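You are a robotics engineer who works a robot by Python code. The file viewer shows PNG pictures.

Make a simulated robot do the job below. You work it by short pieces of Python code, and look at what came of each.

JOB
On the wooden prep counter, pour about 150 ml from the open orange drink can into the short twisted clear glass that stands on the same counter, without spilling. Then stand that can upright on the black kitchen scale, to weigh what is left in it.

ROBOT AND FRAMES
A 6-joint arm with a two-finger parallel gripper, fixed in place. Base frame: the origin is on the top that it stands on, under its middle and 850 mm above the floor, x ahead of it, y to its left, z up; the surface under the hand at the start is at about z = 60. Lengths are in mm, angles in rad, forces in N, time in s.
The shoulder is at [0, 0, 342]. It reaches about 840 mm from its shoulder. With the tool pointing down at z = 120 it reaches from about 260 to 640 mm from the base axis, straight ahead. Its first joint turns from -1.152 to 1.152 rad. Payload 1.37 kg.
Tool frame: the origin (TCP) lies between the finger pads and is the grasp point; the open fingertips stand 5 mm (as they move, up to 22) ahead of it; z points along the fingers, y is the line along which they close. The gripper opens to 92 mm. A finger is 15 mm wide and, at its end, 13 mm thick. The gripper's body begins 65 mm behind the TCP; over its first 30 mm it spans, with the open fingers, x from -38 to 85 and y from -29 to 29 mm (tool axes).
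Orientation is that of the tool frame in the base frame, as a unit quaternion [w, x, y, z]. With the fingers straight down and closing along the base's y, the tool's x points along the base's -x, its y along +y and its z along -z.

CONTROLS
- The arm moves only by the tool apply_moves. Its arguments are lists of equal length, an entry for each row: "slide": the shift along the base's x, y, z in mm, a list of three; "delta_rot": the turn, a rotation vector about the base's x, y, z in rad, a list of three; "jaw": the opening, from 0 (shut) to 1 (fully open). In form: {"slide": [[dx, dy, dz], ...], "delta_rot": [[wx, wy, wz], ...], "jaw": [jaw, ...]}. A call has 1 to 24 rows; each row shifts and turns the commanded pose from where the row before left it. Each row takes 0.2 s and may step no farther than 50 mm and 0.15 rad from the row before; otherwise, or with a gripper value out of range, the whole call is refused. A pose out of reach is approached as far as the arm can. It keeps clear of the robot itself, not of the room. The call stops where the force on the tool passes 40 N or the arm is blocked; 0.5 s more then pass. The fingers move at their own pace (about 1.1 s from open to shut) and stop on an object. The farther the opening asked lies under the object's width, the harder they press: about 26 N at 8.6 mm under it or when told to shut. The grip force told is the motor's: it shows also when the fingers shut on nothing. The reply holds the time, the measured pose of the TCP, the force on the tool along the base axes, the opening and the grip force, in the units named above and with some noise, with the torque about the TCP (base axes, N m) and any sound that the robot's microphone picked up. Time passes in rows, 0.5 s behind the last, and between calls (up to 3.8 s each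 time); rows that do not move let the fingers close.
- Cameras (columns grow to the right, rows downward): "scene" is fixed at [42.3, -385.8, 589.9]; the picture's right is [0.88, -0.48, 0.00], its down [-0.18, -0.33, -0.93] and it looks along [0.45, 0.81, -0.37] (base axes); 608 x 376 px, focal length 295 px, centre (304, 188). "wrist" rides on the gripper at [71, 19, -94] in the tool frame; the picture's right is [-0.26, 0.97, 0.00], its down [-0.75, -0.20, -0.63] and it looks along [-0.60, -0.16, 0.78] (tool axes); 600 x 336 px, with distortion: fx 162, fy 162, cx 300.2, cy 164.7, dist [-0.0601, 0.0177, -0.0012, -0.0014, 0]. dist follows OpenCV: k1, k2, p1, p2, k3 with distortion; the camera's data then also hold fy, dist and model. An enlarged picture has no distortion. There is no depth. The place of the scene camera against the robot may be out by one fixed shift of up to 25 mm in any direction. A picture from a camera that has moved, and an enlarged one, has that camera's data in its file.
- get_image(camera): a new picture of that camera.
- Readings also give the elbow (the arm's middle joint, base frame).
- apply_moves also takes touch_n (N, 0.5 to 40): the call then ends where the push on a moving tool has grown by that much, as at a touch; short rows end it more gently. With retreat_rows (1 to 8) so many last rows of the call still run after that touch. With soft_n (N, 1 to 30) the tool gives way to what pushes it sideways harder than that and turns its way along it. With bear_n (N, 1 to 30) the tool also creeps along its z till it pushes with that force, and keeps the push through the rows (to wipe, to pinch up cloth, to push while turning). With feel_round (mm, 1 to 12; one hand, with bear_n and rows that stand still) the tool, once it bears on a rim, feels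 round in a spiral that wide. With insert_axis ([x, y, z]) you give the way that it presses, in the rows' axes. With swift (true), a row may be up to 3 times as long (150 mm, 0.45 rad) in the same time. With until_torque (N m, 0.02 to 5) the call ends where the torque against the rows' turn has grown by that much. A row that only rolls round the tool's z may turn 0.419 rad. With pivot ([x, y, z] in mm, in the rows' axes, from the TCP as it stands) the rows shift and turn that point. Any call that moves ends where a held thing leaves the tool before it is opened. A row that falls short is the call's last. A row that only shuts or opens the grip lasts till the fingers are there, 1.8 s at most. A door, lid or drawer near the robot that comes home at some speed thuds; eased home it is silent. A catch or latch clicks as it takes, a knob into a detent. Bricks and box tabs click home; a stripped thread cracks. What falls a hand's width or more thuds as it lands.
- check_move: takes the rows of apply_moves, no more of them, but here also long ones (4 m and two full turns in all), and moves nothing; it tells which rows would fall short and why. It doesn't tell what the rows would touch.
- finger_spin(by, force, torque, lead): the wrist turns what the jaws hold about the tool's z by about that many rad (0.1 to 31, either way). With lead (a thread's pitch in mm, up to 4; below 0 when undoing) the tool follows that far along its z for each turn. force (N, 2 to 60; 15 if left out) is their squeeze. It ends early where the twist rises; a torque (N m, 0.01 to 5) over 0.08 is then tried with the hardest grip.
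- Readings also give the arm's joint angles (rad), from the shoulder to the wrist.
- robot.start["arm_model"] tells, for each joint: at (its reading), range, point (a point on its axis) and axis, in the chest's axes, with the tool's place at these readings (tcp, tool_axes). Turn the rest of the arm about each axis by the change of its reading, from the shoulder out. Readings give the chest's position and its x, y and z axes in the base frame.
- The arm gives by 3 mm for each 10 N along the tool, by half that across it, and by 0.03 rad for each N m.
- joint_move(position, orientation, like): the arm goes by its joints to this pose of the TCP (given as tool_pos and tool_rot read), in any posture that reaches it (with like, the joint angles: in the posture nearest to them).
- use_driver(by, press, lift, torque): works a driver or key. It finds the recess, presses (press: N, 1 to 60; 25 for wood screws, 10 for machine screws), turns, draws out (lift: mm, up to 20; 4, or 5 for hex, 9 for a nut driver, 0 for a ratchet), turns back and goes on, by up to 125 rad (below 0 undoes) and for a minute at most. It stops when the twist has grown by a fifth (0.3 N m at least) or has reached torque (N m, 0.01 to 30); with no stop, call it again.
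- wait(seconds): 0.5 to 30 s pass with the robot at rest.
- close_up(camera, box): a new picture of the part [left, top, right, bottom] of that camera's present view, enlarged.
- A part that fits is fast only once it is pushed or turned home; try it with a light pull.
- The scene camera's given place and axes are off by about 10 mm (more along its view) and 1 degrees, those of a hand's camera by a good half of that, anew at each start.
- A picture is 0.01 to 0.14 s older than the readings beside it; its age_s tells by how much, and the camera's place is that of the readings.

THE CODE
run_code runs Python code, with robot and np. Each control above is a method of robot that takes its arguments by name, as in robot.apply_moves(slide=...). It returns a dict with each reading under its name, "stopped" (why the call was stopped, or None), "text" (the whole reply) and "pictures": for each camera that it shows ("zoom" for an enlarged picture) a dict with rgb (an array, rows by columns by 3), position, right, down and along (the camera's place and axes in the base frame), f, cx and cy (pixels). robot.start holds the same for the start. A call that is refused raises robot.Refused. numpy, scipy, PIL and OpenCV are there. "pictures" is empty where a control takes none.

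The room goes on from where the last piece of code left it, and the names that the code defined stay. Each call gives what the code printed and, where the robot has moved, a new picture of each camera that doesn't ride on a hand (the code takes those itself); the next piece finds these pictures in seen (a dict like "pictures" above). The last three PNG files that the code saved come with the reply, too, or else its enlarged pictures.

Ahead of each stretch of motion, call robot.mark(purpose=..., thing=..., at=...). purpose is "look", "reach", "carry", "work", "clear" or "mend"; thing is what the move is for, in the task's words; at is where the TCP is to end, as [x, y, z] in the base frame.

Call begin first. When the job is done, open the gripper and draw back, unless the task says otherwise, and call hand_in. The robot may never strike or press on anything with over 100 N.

Request:
begin()

```text
The code runs in /workdir/runs/start0.
t: 0.0
tool_pos: [343.0, 10.6, 364.8]
tool_rot: [0.0, 0.0, 1.0, 0.0]
ft_force: [-0.4, -0.4, 0.0]
ft_torque: [0.02, 0.0, 0.01]
width: 92.2
grip_force: 0.2
joint angles: [-0.033, 0.173, 0.0, 1.984, 0.0, 0.983, 0.031]
elbow: [90.8, 2.3, 690.0]
chest position: [-0.3, 0.2, 341.7]
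chest axes: [[1.0, 0.0, 0.0], [0.0, 1.0, 0.0], [0.0, 0.0, 1.0]]
at 0 s; pictures: scene
```

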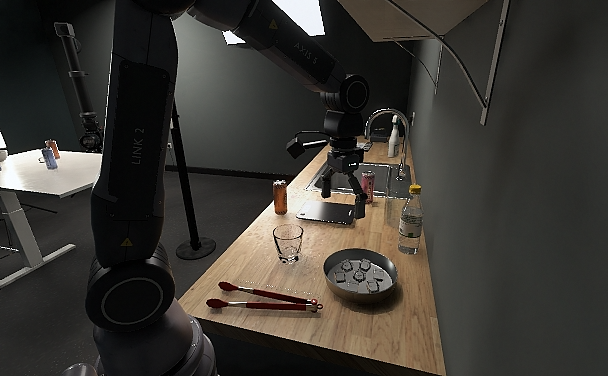

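```python
from PIL import Image
import cv2
print(robot.start.keys())
print(robot.start['arm_model'])
def save(p,name,scale=1):
    im=Image.fromarray(p['rgb'])
    if scale!=1: im=im.resize((int(im.width*scale),int(im.height*scale)),Image.LANCZOS)
    im.save(name)
def info(p): return {k:v for k,v in p.items() if k!='rgb'}
S0=robot.get_image(camera='scene')['pictures']['scene']
W0=robot.get_image(camera='wrist')['pictures']['wrist']
print(info(S0),info(W0))
save(S0,'s0.png',2.5); save(W0,'w0.png',2.5)
Z=robot.close_up(camera='scene',box=[250,160,410,280])['pictures']['zoom']
print(info(Z),Z['rgb'].shape); save(Z,'z0.png')
```

```text
dict_keys(['stopped', 'text', 't', 'tool_pos', 'tool_rot', 'ft_force', 'ft_torque', 'width', 'grip_force', 'joint angles', 'elbow', 'chest position', 'chest axes', 'pictures', 'arm_model'])
{'at': [-0.03264, 0.17279, 0.0, 1.98531, 0.00052, 0.98297, 0.03142], 'range': [[-1.11701, 1.11701], [-1.46608, 2.05949], [0.0, 0.0], [0.03491, 2.56563], [-2.86234, 2.86234], [-2.00713, 2.00713], [-3.00197, 3.00197]], 'point': [[0.0, 0.0, -122.0], [0.0, 0.0, 0.0], [18.5, 0.6, 105.9], [91.6, 3.0, 347.8], [183.5, 6.0, 323.3], [342.8, 11.2, 217.2], [342.8, 11.2, 149.2]], 'axis': [[0.0, 0.0, -1.0], [-0.0326, 0.9995, 0.0], [0.0, 0.0, 0.0], [-0.0326, 0.9995, 0.0], [0.832, 0.0271, -0.5541], [-0.0323, 0.9995, 0.0004], [0.0006, 0.0004, -1.0]], 'slides': [False, False, False, False, False, False, False], 'tcp': [342.9, 11.3, 23.2], 'tool_axes': [[-1.0, -0.0008, -0.0006], [-0.0008, 1.0, 0.0004], [0.0006, 0.0004, -1.0]]}
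{'position': array([  42.3, -385.8,  589.9]), 'right': array([ 0.8775, -0.4795,  0.    ]), 'down': array([-0.1782, -0.3261, -0.9284]), 'along': array([ 0.4452,  0.8147, -0.3716]), 'f': 295.4, 'cx': 304.0, 'cy': 188.0, 'age_s': 0.028} {'position': array([271.7,  30.9, 459.1]), 'right': array([2.617e-01, 9.652e-01, 6.000e-04]), 'down': array([ 0.7528, -0.2046,  0.6256]), 'along': array([ 0.6039, -0.1633, -0.7801]), 'f': 162.0, 'cx': 300.2, 'cy': 164.7, 'fy': 162.0, 'dist': array([-0.0601,  0.0177, -0.0012, -0.0014,  0.    ]), 'model': 'radial', 'age_s': 0.032}
{'position': array([  42.3, -385.8,  589.9]), 'right': array([ 0.8775, -0.4795,  0.    ]), 'down': array([-0.1782, -0.3261, -0.9284]), 'along': array([ 0.4452,  0.8147, -0.3716]), 'f': 925.7, 'cx': 222.5, 'cy': 87.7, 'age_s': 0.028} (376, 608, 3)
at 0 s; pictures: s0.png, w0.png, z0.png
```

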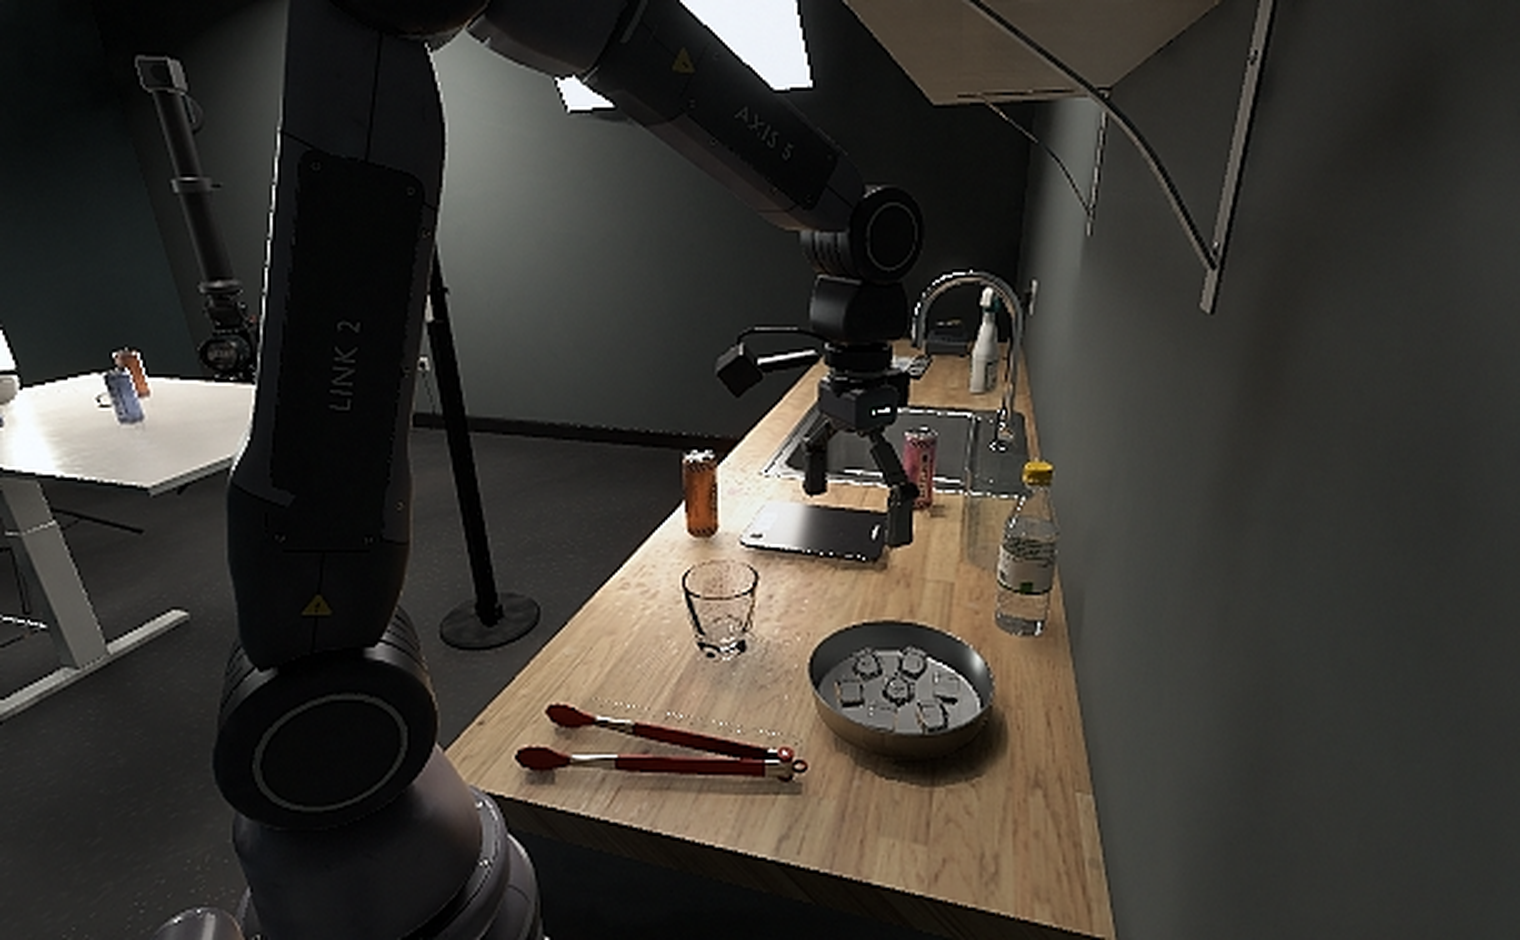

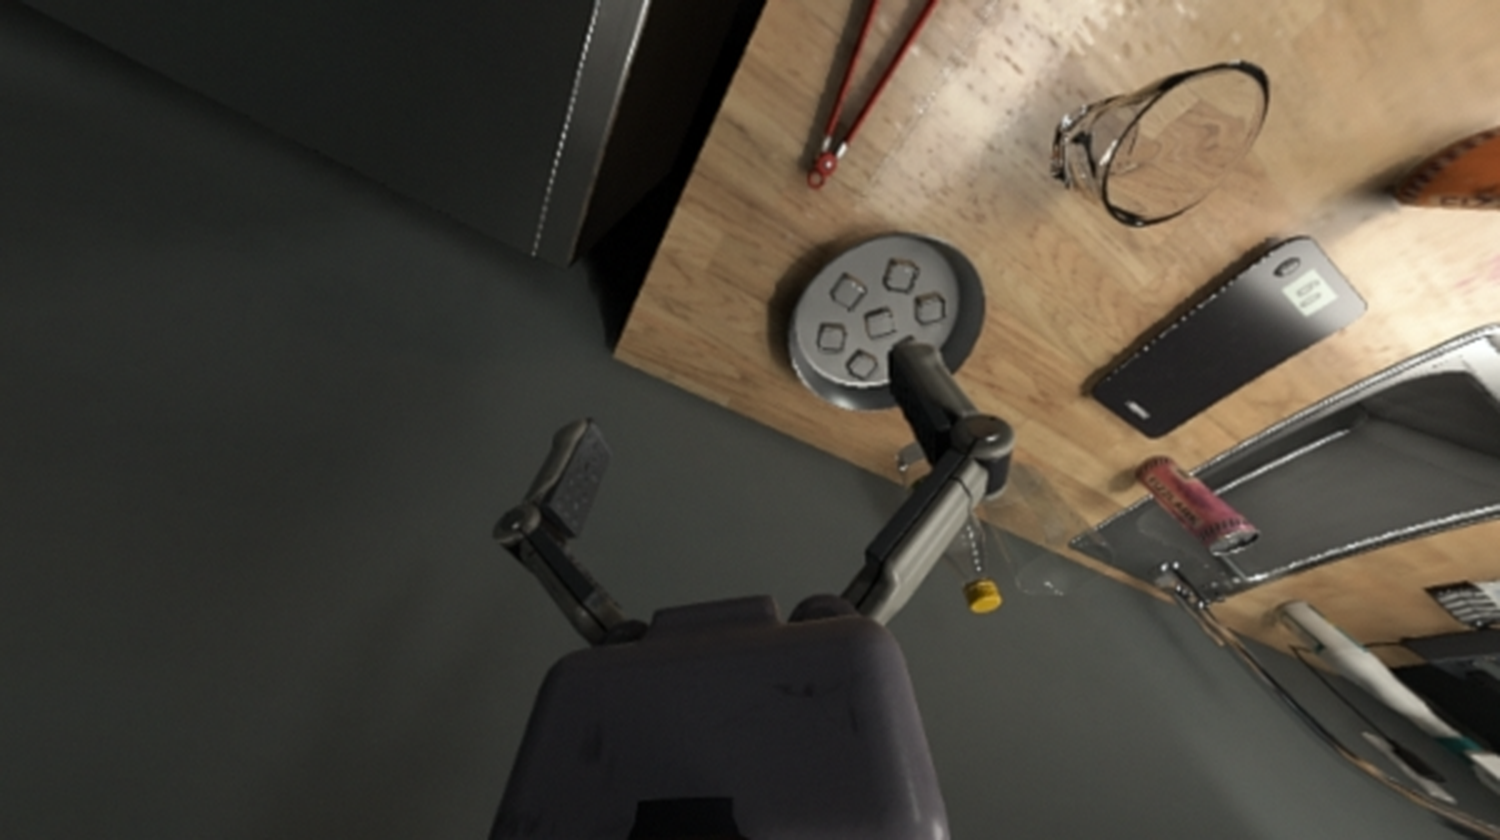

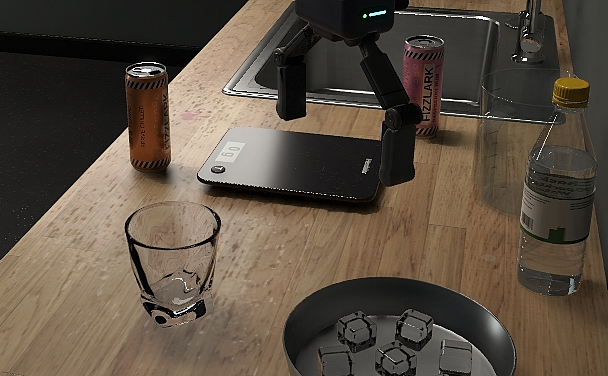

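```python
def zoom(cam,box,name=None,scale=2):
    p=robot.close_up(camera=cam,box=box)['pictures']['zoom']
    if name: save(p,name,scale)
    return p
Zc=zoom('scene',[230,166,331,228],'zc.png'); print(info(Zc))
Zg=zoom('scene',[238,213,339,275],'zg.png'); print(info(Zg))
Zs=zoom('scene',[280,180,381,242],'zs.png'); print(info(Zs))
```

```text
{'position': array([  42.3, -385.8,  589.9]), 'right': array([ 0.8775, -0.4795,  0.    ]), 'down': array([-0.1782, -0.3261, -0.9284]), 'along': array([ 0.4452,  0.8147, -0.3716]), 'f': 1778.4, 'cx': 445.5, 'cy': 133.8, 'age_s': 0.028}
{'position': array([  42.3, -385.8,  589.9]), 'right': array([ 0.8775, -0.4795,  0.    ]), 'down': array([-0.1782, -0.3261, -0.9284]), 'along': array([ 0.4452,  0.8147, -0.3716]), 'f': 1778.4, 'cx': 397.3, 'cy': -149.1, 'age_s': 0.028}
{'position': array([  42.3, -385.8,  589.9]), 'right': array([ 0.8775, -0.4795,  0.    ]), 'down': array([-0.1782, -0.3261, -0.9284]), 'along': array([ 0.4452,  0.8147, -0.3716]), 'f': 1778.4, 'cx': 144.5, 'cy': 49.5, 'age_s': 0.028}
at 0 s; pictures: zc.png, zg.png, zs.png
```

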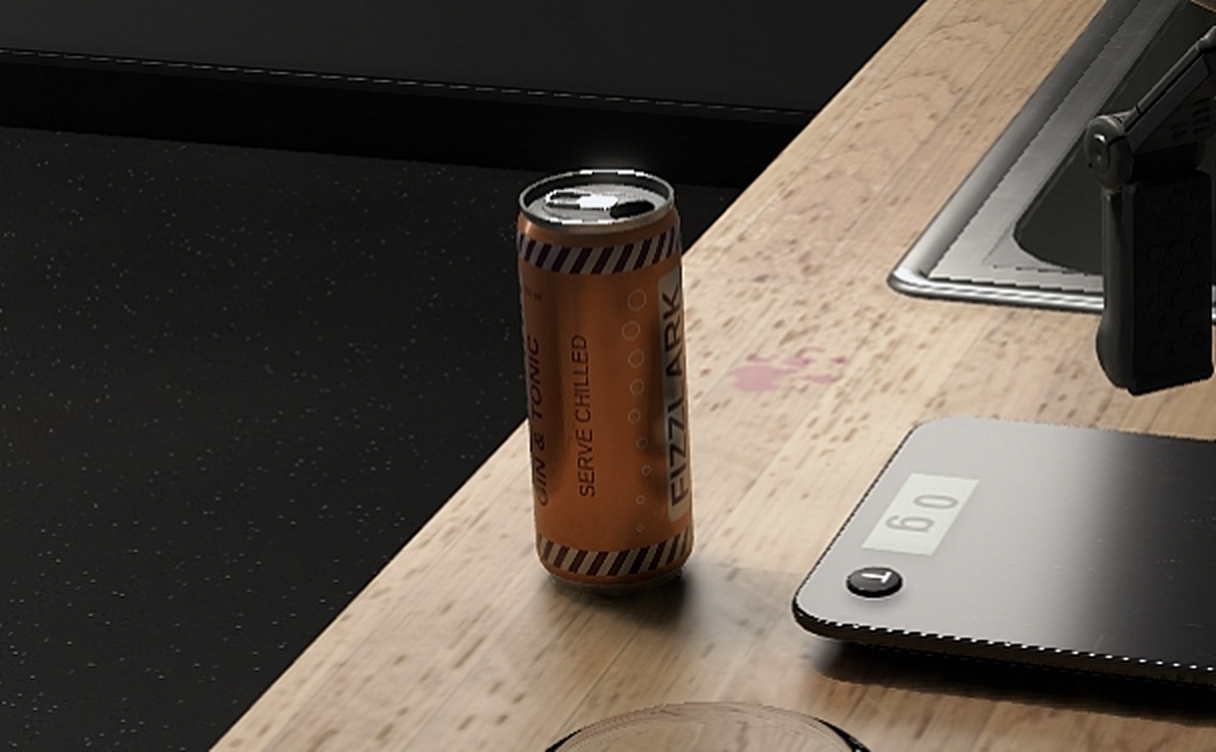

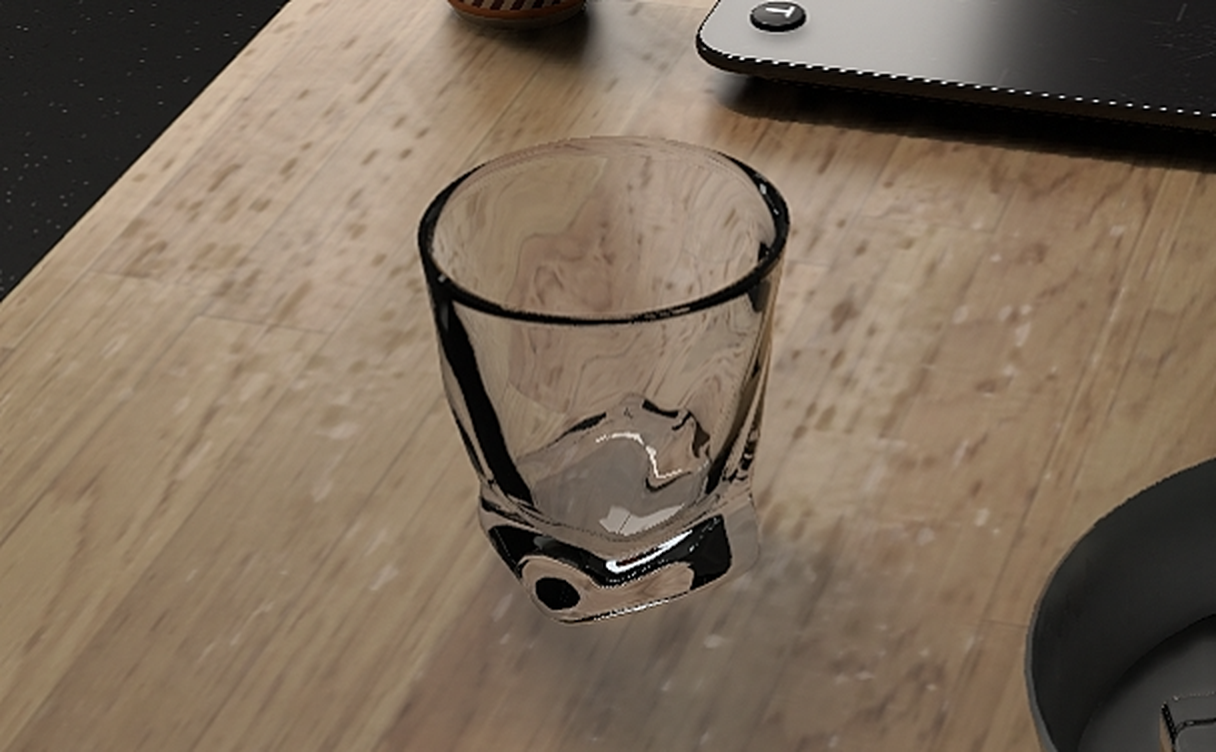

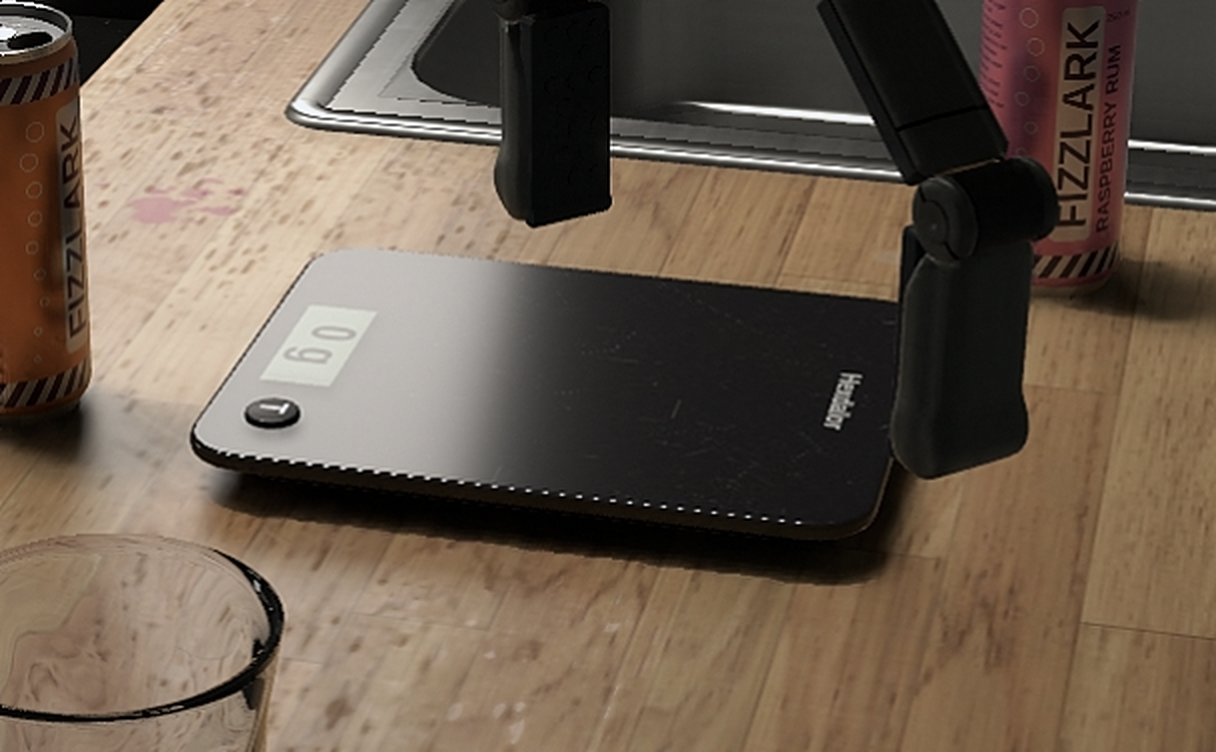

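```python
Wg=zoom('wrist',[400,5,540,105],'wg.png'); print(info(Wg))
Ws=zoom('wrist',[420,75,570,190],'ws.png'); print(info(Ws))
Wc=zoom('wrist',[520,30,600,110],'wc.png'); print(info(Wc))
def ray(p,u,v):
    if 'dist' in p and p['dist'] is not None:
        K=np.array([[p['f'],0,p['cx']],[0,p.get('fy',p['f']),p['cy']],[0,0,1.]])
        x,y=cv2.undistortPointsIter(np.array([[[u,v]]],float),K,np.array(p['dist']),None,None,(3,100,1e-9))[0,0]
    else: x=(u-p['cx'])/p['f']; y=(v-p['cy'])/p['f']
    d=p['along']+x*p['right']+y*p['down']
    return np.array(p['position'],float),d/np.linalg.norm(d)
def onz(p,u,v,z):
    o,d=ray(p,u,v); return o+d*(z-o[2])/d[2]
def proj(p,P):
    P=np.atleast_2d(P)-p['position']
    c=np.stack([P@p['right'],P@p['down'],P@p['along']],1)
    x=c[:,0]/c[:,2];y=c[:,1]/c[:,2]
    if 'dist' in p and p['dist'] is not None:
        k1,k2,p1,p2,k3=p['dist'];r2=x*x+y*y;g=1+k1*r2+k2*r2*r2+k3*r2**3
        x,y=x*g+2*p1*x*y+p2*(r2+2*x*x),y*g+p1*(r2+2*y*y)+2*p2*x*y
    return np.stack([p['cx']+p['f']*x,p['cy']+p['f']*y],1)
def tri(rs):
    A=np.zeros((3,3));b=np.zeros(3)
    for o,d in rs:
        M=np.eye(3)-np.outer(d,d);A+=M;b+=M@o
    X=np.linalg.solve(A,b)
    return X,[float(np.linalg.norm(np.cross(X-o,d))) for o,d in rs]
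np.set_printoptions(precision=2,suppress=True)
print('can base',onz(Zc,615/2,568/2,60))
print('can top',onz(Zc,597/2,197/2,194))
print('glass base',onz(Zg,622/2,555/2,60))
for z in (140,150,160): print('glass rim',onz(Zg,604/2,229/2,z),np.linalg.norm(onz(Zg,418/2,235/2,z)-onz(Zg,790/2,222/2,z)))
print('scale T',onz(Zs,272/2,410/2,80),onz(Zs,560/2,385/2,80))
for uv in [(180,300),(445,375),(424,232),(288,188)]: print(uv,onz(S0,*uv,60))
```

```text
{'position': array([271.7,  30.9, 459.1]), 'right': array([2.617e-01, 9.652e-01, 6.000e-04]), 'down': array([ 0.7528, -0.2046,  0.6256]), 'along': array([ 0.6039, -0.1633, -0.7801]), 'f': 505.5, 'cx': -252.1, 'cy': 523.2, 'age_s': 0.032}
{'position': array([271.7,  30.9, 459.1]), 'right': array([2.617e-01, 9.652e-01, 6.000e-04]), 'down': array([ 0.7528, -0.2046,  0.6256]), 'along': array([ 0.6039, -0.1633, -0.7801]), 'f': 443.1, 'cx': -249.9, 'cy': 257.7, 'age_s': 0.032}
{'position': array([271.7,  30.9, 459.1]), 'right': array([2.617e-01, 9.652e-01, 6.000e-04]), 'down': array([ 0.7528, -0.2046,  0.6256]), 'along': array([ 0.6039, -0.1633, -0.7801]), 'f': 632.1, 'cx': -708.3, 'cy': 542.0, 'age_s': 0.032}
can base [468.63 584.91  60.  ]
can top [464.02 579.15 194.  ]
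glass base [363.17 291.61  60.  ]
glass rim [370.76 314.   140.  ] 92.33049216520497
glass rim [363.46 298.45 150.  ] 90.2782473960294
glass rim [356.16 282.9  160.  ] 88.22600262685398
scale T [521.4  502.15  80.  ] [611.02 473.39  80.  ]
(180, 300) [ 49.1  267.67  60.  ]
(445, 375) [ 457.27 -176.23   60.  ]
(424, 232) [847.85 207.97  60.  ]
(288, 188) [609.38 812.99  60.  ]
at 0 s; pictures: wg.png, ws.png, wc.png
```

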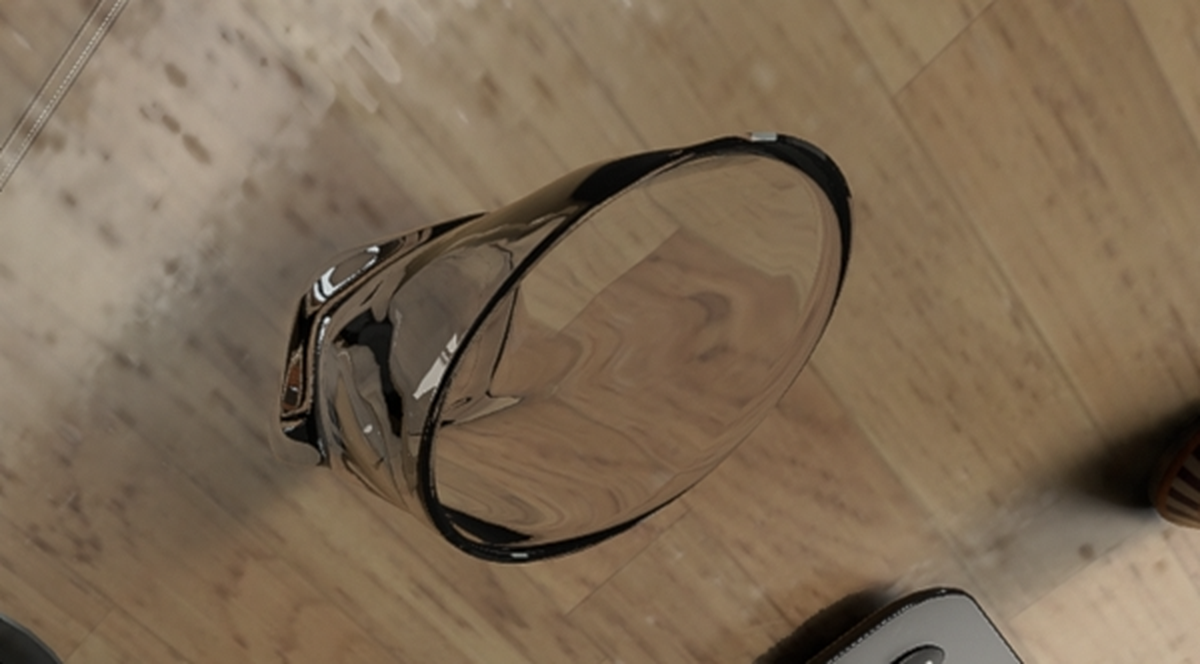

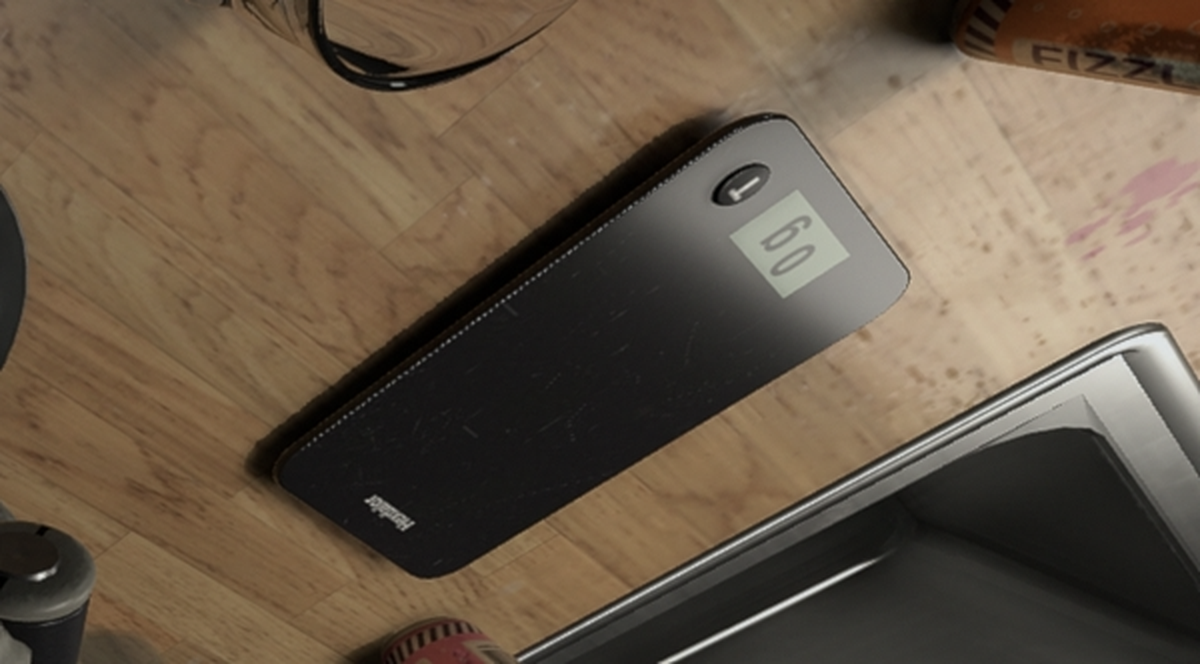

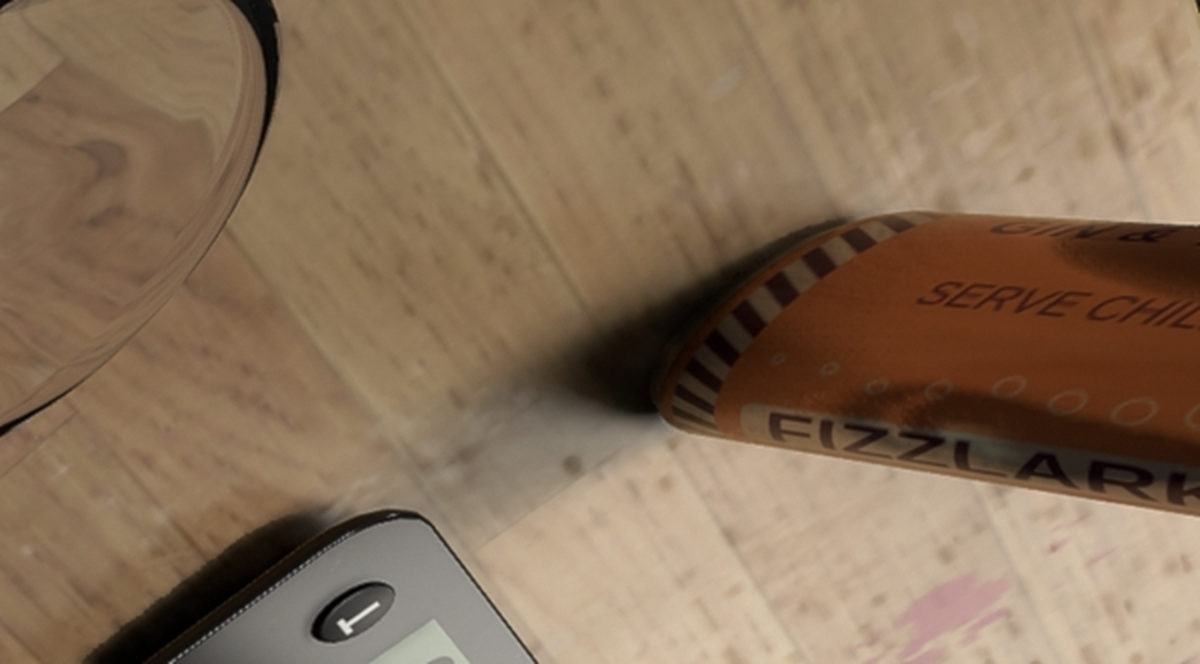

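```python
pairs={
'T':((Zs,272/2,409/2),(Ws,742/2,185/2)),
'd1':((Zs,260/2,380/2),(Ws,798/2,190/2)),
'd2':((Zs,331/2,386/2),(Ws,729/2,236/2)),
'd3':((Zs,377/2,311/2),(Ws,785/2,298/2)),
'd4':((Zs,309/2,305/2),(Ws,850/2,257/2)),
'logo':((Zs,842/2,401/2),(Ws,390/2,513/2)),
'c1':((Zc,639/2,528/2),(Wc,779/2,358/2)),
'c4':((Zc,636/2,443/2),(Wc,937/2,390/2)),
'c5':((Zc,634/2,416/2),(Wc,1010/2,386/2)),
'c7':((Zc,636/2,359/2),(Wc,1135/2,411/2)),
'stain':((Zc,757/2,378/2),(Wc,952/2,610/2)),
}
for k,(a,b) in pairs.items(): print(k,*tri([ray(*a),ray(*b)]))
Zt=zoom('scene',[200,255,340,335],'zt.png')
Wt=zoom('wrist',[280,0,400,100],'wt.png')
Zf=zoom('scene',[280,125,400,225],'zf.png')
```

```text
T [533.68 518.13  70.4 ] [3.219562672441659, 3.219562672441577]
d1 [549.51 555.83  60.62] [3.2519562158168047, 3.2519562158168855]
d2 [560.97 528.33  67.97] [2.9977224686943567, 2.9977224686944357]
d3 [601.49 568.    69.98] [3.227073397922221, 3.227073397922185]
d4 [589.23 592.66  64.59] [3.8120860349533205, 3.812086034953284]
logo [683.62 417.58  83.34] [2.7495308607733384, 2.749530860773482]
c1 [489.1  604.07  60.77] [2.698368133923671, 2.6983681339238004]
c4 [494.43 614.09  86.68] [3.728083357591834, 3.728083357591803]
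c5 [491.97 612.28  98.23] [2.5851534675723484, 2.585153467572305]
c7 [496.64 619.76 115.2 ] [2.6005719474470226, 2.6005719474470115]
stain [614.9  765.79  28.02] [3.1109511253989606, 3.1109511253988704]
at 0 s; pictures: zt.png, wt.png, zf.png
```

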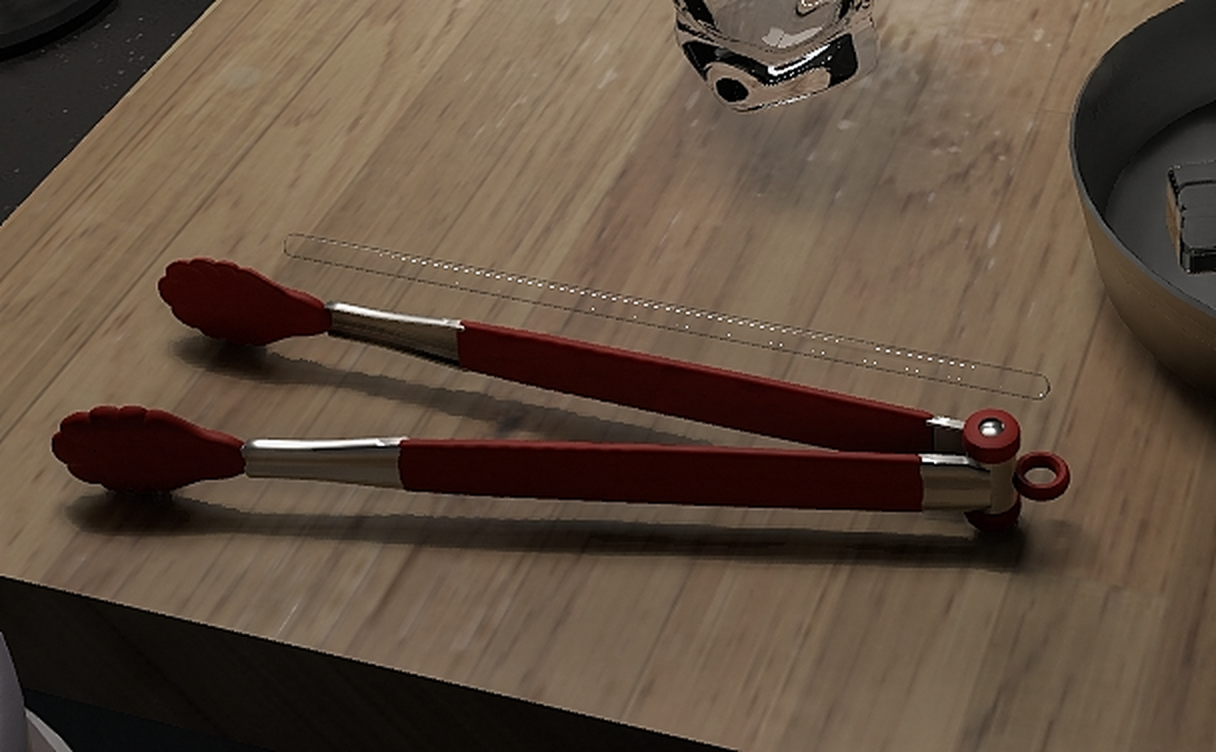

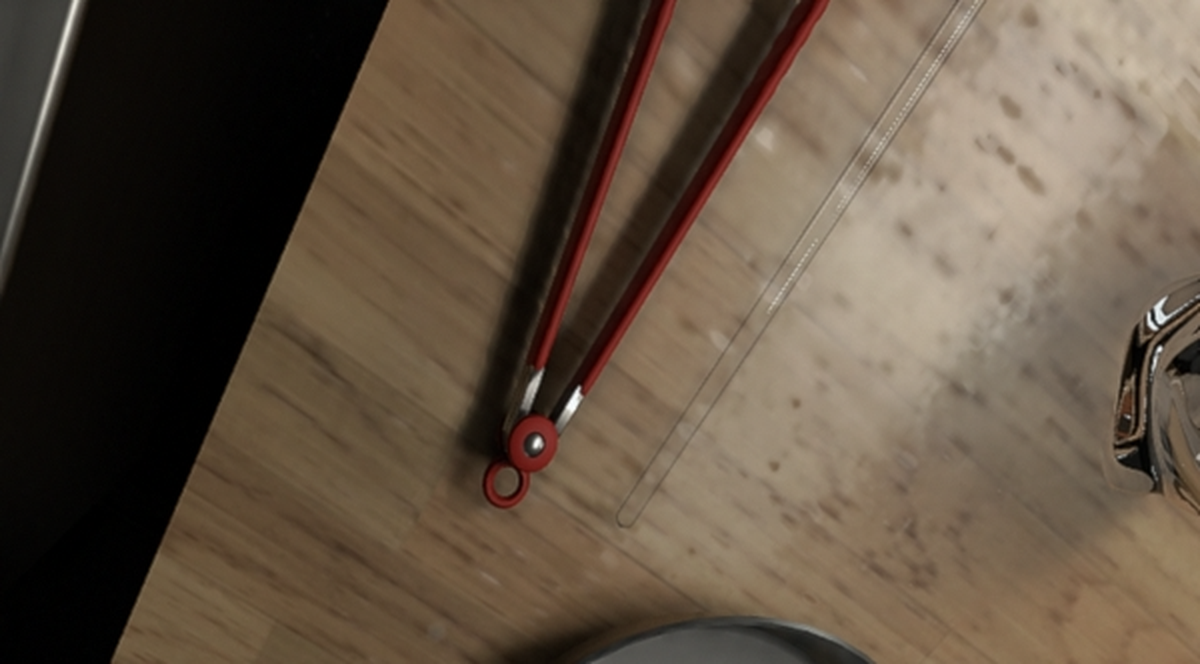

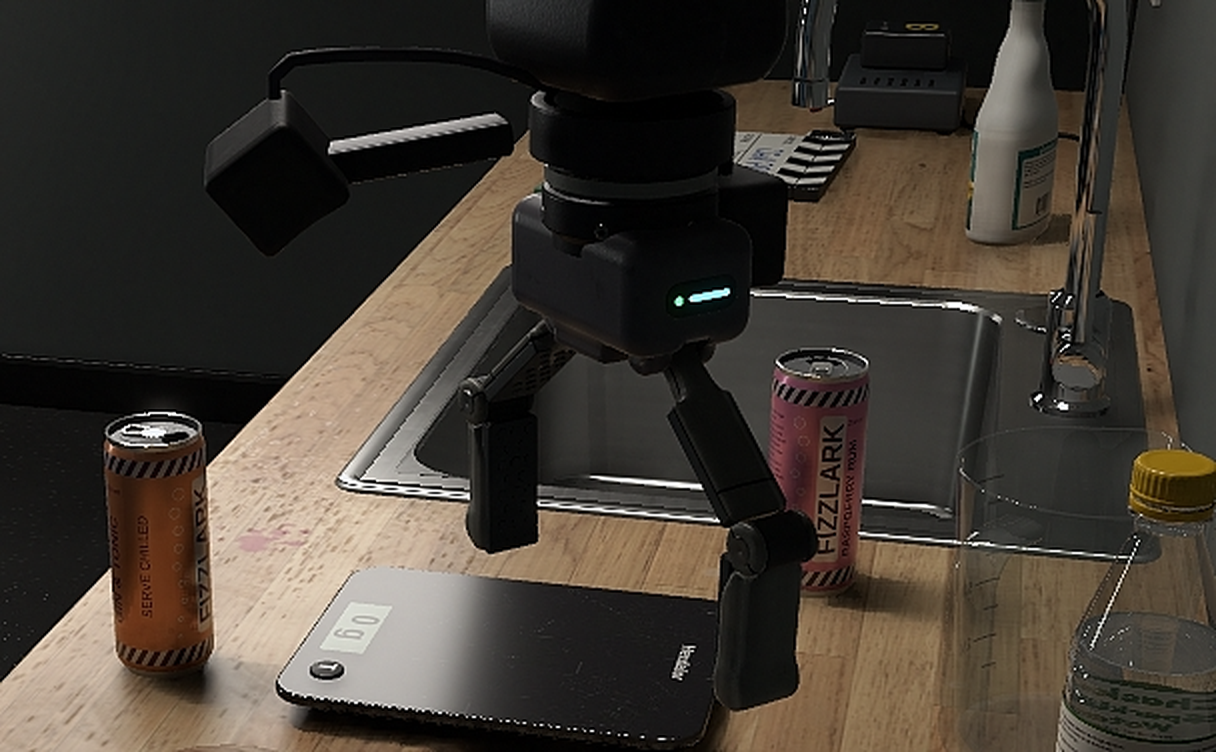

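```python
Wf=zoom('wrist',[185,115,415,245],'wf.png',2.5); print(info(Wf))
Zf2=zoom('scene',[295,165,396,227],None)
im=(255*(Zf2['rgb']/255.)**0.5).astype(np.uint8); Image.fromarray(im).resize((1216,752),Image.LANCZOS).save('zf2.png')
Zb=zoom('scene',[312,243,413,305],'zb.png')
for i in range(4):
    r=robot.get_image(camera='scene'); print(r['text'][:400], list(r.keys()))
```

```text
{'position': array([271.7,  30.9, 459.1]), 'right': array([0.26, 0.97, 0.  ]), 'down': array([ 0.75, -0.2 ,  0.63]), 'along': array([ 0.6 , -0.16, -0.78]), 'f': 397.7, 'cx': 299.3, 'cy': 125.8, 'age_s': 0.032}
taken ['stopped', 'text', 'taken', 'pictures']
taken ['stopped', 'text', 'taken', 'pictures']
taken ['stopped', 'text', 'taken', 'pictures']
taken ['stopped', 'text', 'taken', 'pictures']
at 0 s; pictures: wf.png, zf2.png, zb.png
```

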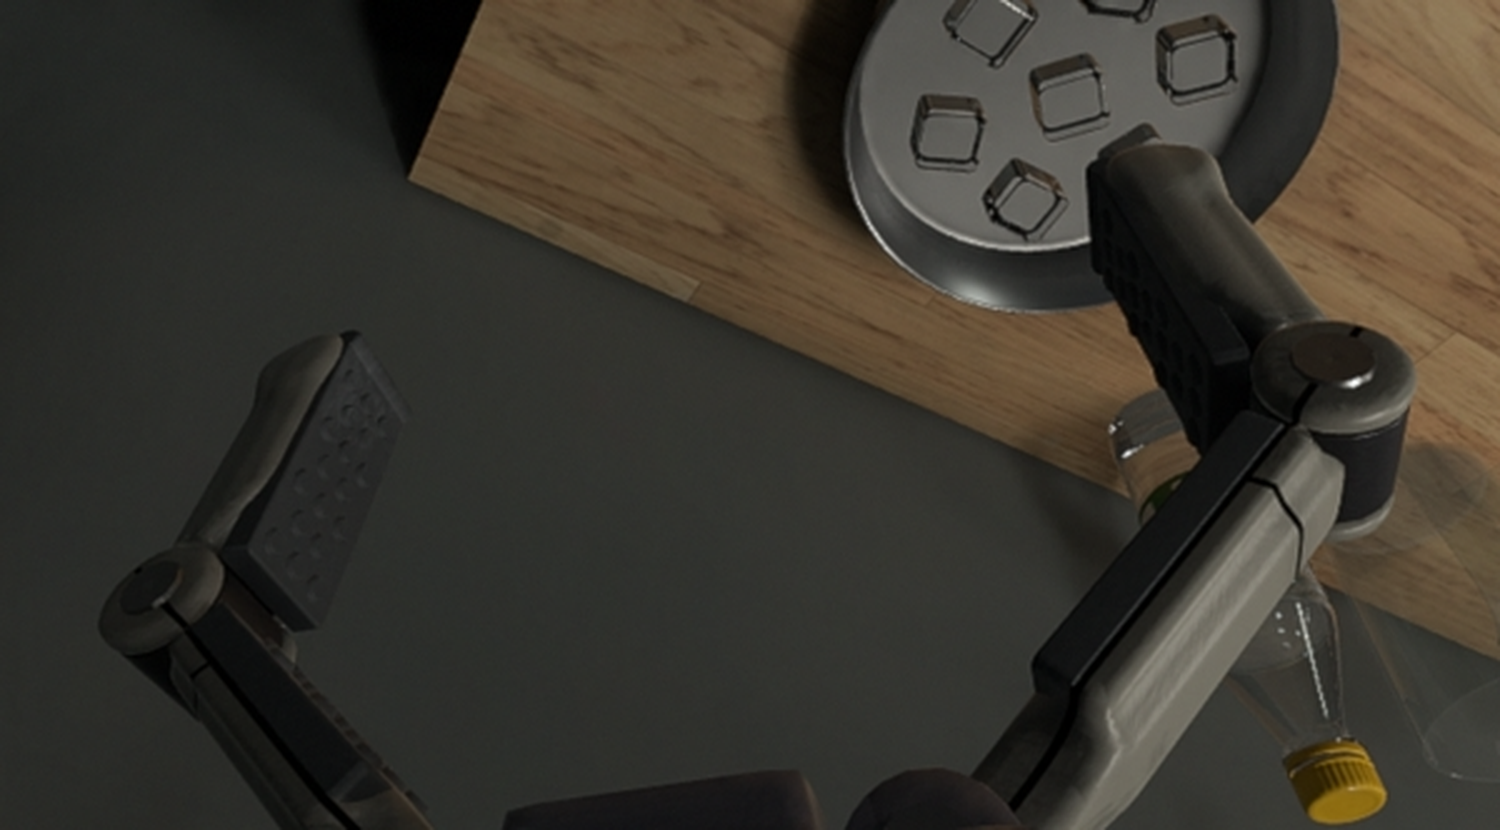

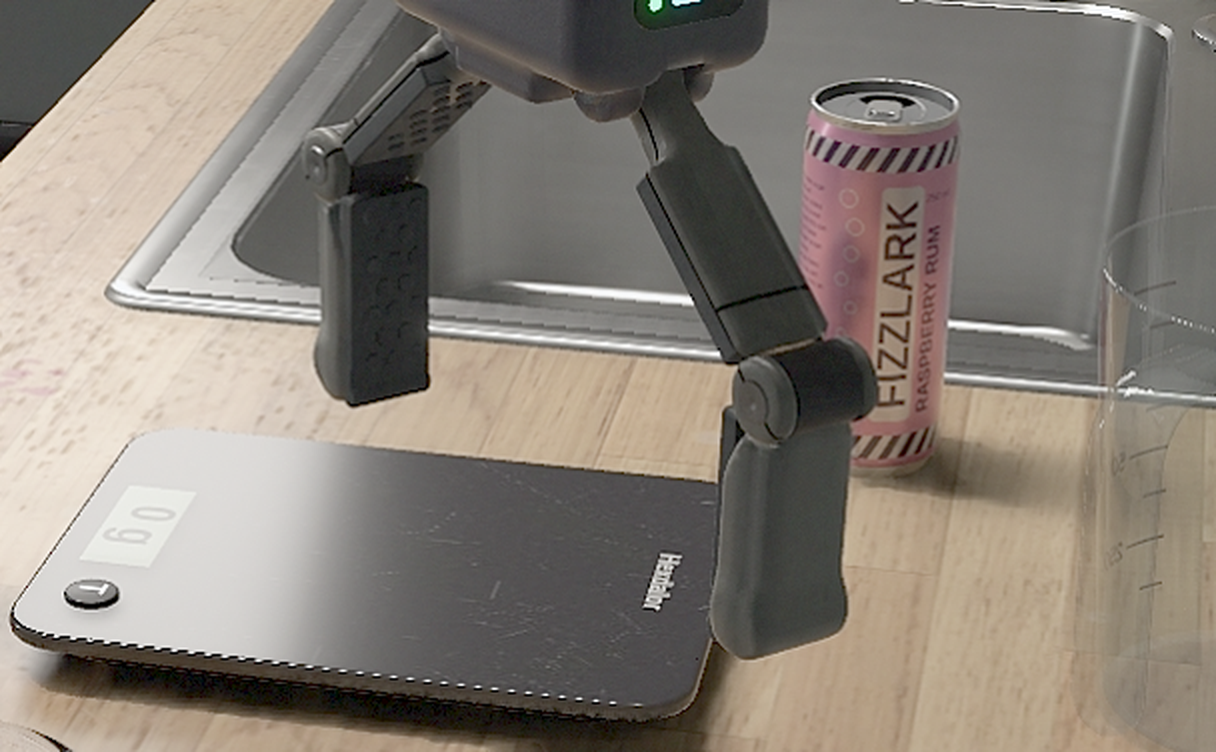

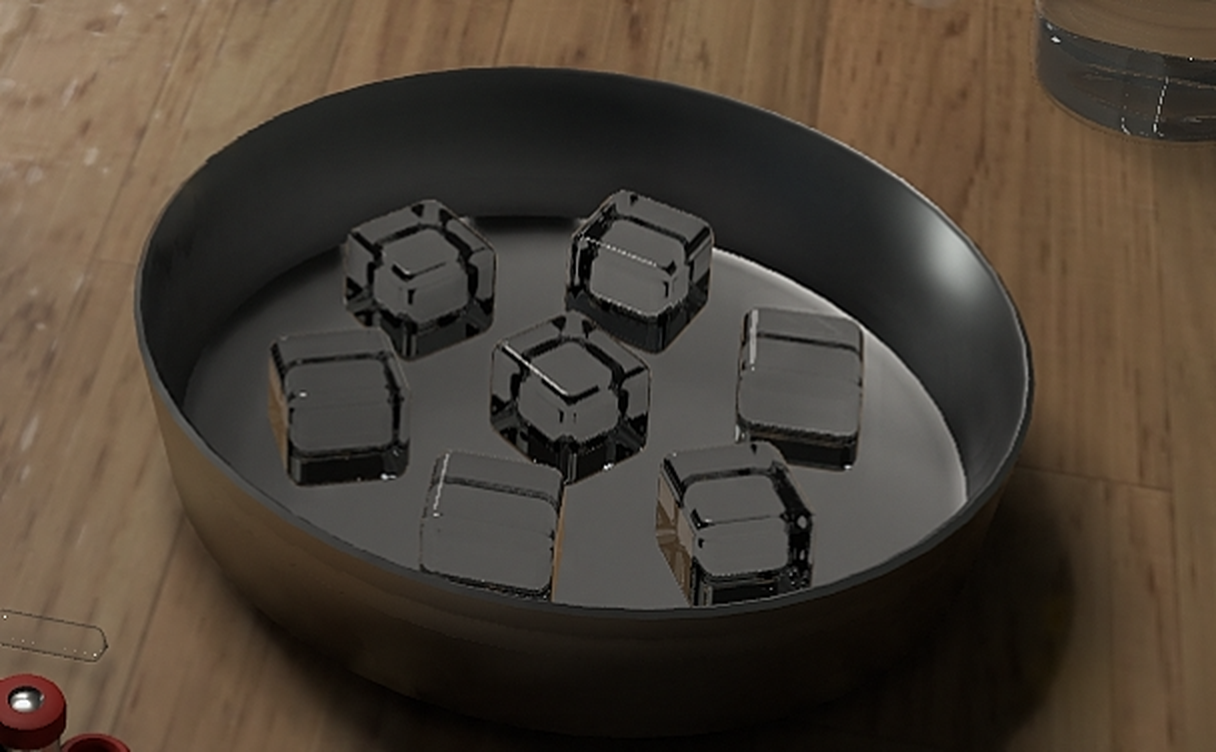

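```python
from scipy.spatial.transform import Rotation as Rot
from scipy.optimize import least_squares
def q2R(q): return Rot.from_quat([q[1],q[2],q[3],q[0]]).as_matrix()
def rv(v): return Rot.from_rotvec(v).as_matrix()
P0=np.array(robot.start['tool_pos']);R0=q2R(robot.start['tool_rot'])
for p in (S0,Z,Zc,Zg,Zs,Zt,Zf,Zf2,Zb): p['cam']='s';p['R']=R0;p['P']=P0
for p in (W0,Wg,Ws,Wc,Wt,Wf): p['cam']='w';p['R']=R0;p['P']=P0
def corr(p,c):
    q=dict(p)
    if p['cam']=='s': d=c[0:3];M=rv(c[3:6])
    else: d=p['R']@c[6:9];M=rv(p['R']@c[9:12])
    q['position']=p['position']+d
    for k in('right','down','along'): q[k]=M@p[k]
    return q
pairs['pin']=((Zt,991/2,428/2),(Wt,534/2,443/2))
pairs['ring']=((Zt,1042/2,476/2),(Wt,506/2,484/2))
pairs['rod']=((Zt,1049/2,387/2),(Wt,622/2,526/2))
pairs['cap']=((Zf,1173/2,463/2),(Wf,1346/2.5,802/2.5))
lev={'d1':'s','d2':'s','d3':'s','d4':'s','logo':'s','stain':'c','rod':'r'}
# tool points: (pic,u,v,kind,sx,sy)
tobs=[(Zf2,315/2,157/2,'hub',1,1),(Wf,1332/2.5,358/2.5,'hub',1,1),(Zf2,752/2,405/2,'hub',1,-1),(Wf,150/2.5,587/2.5,'hub',1,-1),
(Zf2,352/2,404/2,'tip',1,1),(Zf2,429/2,387/2,'tip',-1,1),(Wf,358/2.5,333/2.5,'tip',1,-1),(Wf,413/2.5,410/2.5,'tip',-1,-1),
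(Zf2,352/2,198/2,'rear',1,1),(Zf2,428/2,186/2,'rear',-1,1),(Wf,1215/2.5,365/2.5,'rear',1,1),(Wf,243/2.5,552/2.5,'rear',1,-1),(Wf,316/2.5,627/2.5,'rear',-1,-1)]
def BA(pairs,lev,tobs,extra=None,x0e=[]):
    def res(x):
        c=x[:12];zc,zs,hx,hy,hz,pw,pr=x[12:19]
        r=[c[0:3]/15,c[3:6]/0.015,c[6:9]/5,c[9:12]/0.01,[(zc-60)/5,(pw-7.5)/1]]
        cache={}
        def C(p):
            if id(p) not in cache: cache[id(p)]=corr(p,c)
            return cache[id(p)]
        for k,obs in pairs.items():
            rs=[ray(C(p),u,v) for p,u,v in obs]
            A=np.zeros((3,3));b=np.zeros(3)
            for o,d in rs:
                M=np.eye(3)-np.outer(d,d);A+=M;b+=M@o
            if k in lev:
                z={'s':zs,'c':zc,'r':zc+3.5}[lev[k]];A[2,2]+=100;b[2]+=100*z
            X=np.linalg.solve(A,b)
            for o,d in rs: r.append(np.cross(X-o,d)/0.8)
        for p,u,v,kind,sx,sy in tobs:
            t={'hub':[hx*sx,hy*sy,hz],'tip':[pw*sx,46.1*sy,5],'rear':[pw*sx,46.1*sy,pr]}[kind]
            X=p['P']+p['R']@np.array(t);o,d=ray(C(p),u,v)
            r.append(np.cross(X-o,d)/0.6)
        if extra: r.append(extra(x,C))
        return np.concatenate(r)
    x0=np.r_[np.zeros(12),60,80,11,54,-42,7.5,-35,x0e]
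    s=least_squares(res,x0,x_scale=np.r_[[10]*3,[.01]*3,[10]*3,[.01]*3,[10]*(7+len(x0e))],loss='soft_l1')
    sd=np.sqrt(np.diag(np.linalg.inv(s.jac.T@s.jac)))
    return s,sd
s,sd=BA(pairs,lev,tobs)
np.set_printoptions(precision=3,suppress=True,linewidth=160)
print(s.x,sd,s.cost,sep='\n');cal=s.x[:12];zc=s.x[12]
for k,obs in pairs.items(): print(k,*tri([ray(corr(p,cal),u,v) for p,u,v in obs]))
C=lambda p:corr(p,cal)
print('can base',onz(C(Zc),615/2,570/2,zc))
for h in (130,134,138):print('can top',onz(C(Zc),597/2,197/2,zc+h),np.linalg.norm(onz(C(Zc),517/2,240/2,zc+h-15)-onz(C(Zc),681/2,232/2,zc+h-15)))
print('glass',tri([ray(C(Zg),604/2,229/2),ray(C(Wg),630/2,355/2)]))
```

```text
[ 14.142   7.657  -2.546   0.008   0.012  -0.003   0.215   2.596   1.574  -0.003   0.003   0.002  64.826  80.515   9.13   54.154 -33.667   7.1   -29.571]
[4.986 6.419 3.997 0.005 0.008 0.006 0.915 0.847 1.103 0.005 0.008 0.006 4.999 5.917 0.76  0.904 0.697 0.3   0.671]
8.8484455968397
T [524.458 498.264  86.929] [0.17857439494796393, 0.17857439494821128]
d1 [538.928 533.061  78.543] [0.11162608233547919, 0.11162608233554311]
d2 [552.728 511.599  82.033] [0.45800794267460443, 0.4580079426745434]
d3 [594.467 553.993  81.25 ] [0.3040565626237182, 0.3040565626235133]
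d4 [579.047 571.742  80.097] [0.3032170401080327, 0.3032170401080364]
logo [688.443 423.202  80.537] [0.019709149526314567, 0.01970914952630945]
c1 [474.767 563.988  88.784] [0.009142172887707453, 0.009142172887667718]
c4 [477.595 567.576 116.305] [0.922705768462402, 0.9227057684622995]
c5 [474.183 562.926 128.654] [0.12521812446080618, 0.1252181244606785]
c7 [476.274 564.063 147.354] [0.10024462378848742, 0.10024462378843307]
stain [590.973 711.747  59.925] [0.058203213930008935, 0.05820321392998456]
pin [328.027  81.765  94.621] [0.026135209549231913, 0.026135209549291997]
ring [339.04   73.192  80.314] [0.3041013148227505, 0.30410131482280195]
rod [364.59  111.145  69.158] [0.05057473827724192, 0.05057473827721019]
cap [704.087 154.634 276.018] [0.36096741682399147, 0.36096741682395145]
can base [474.746 584.728  64.826]
can top [475.252 586.039 194.826] 51.901497716672864
can top [470.984 576.213 198.826] 51.392069682997025
can top [466.716 566.388 202.826] 50.882641649321315
glass (array([367.983, 298.116, 156.257]), [1.5155086376437292, 1.51550863764386])
at 0 s; pictures: none, as the robot has not moved
```

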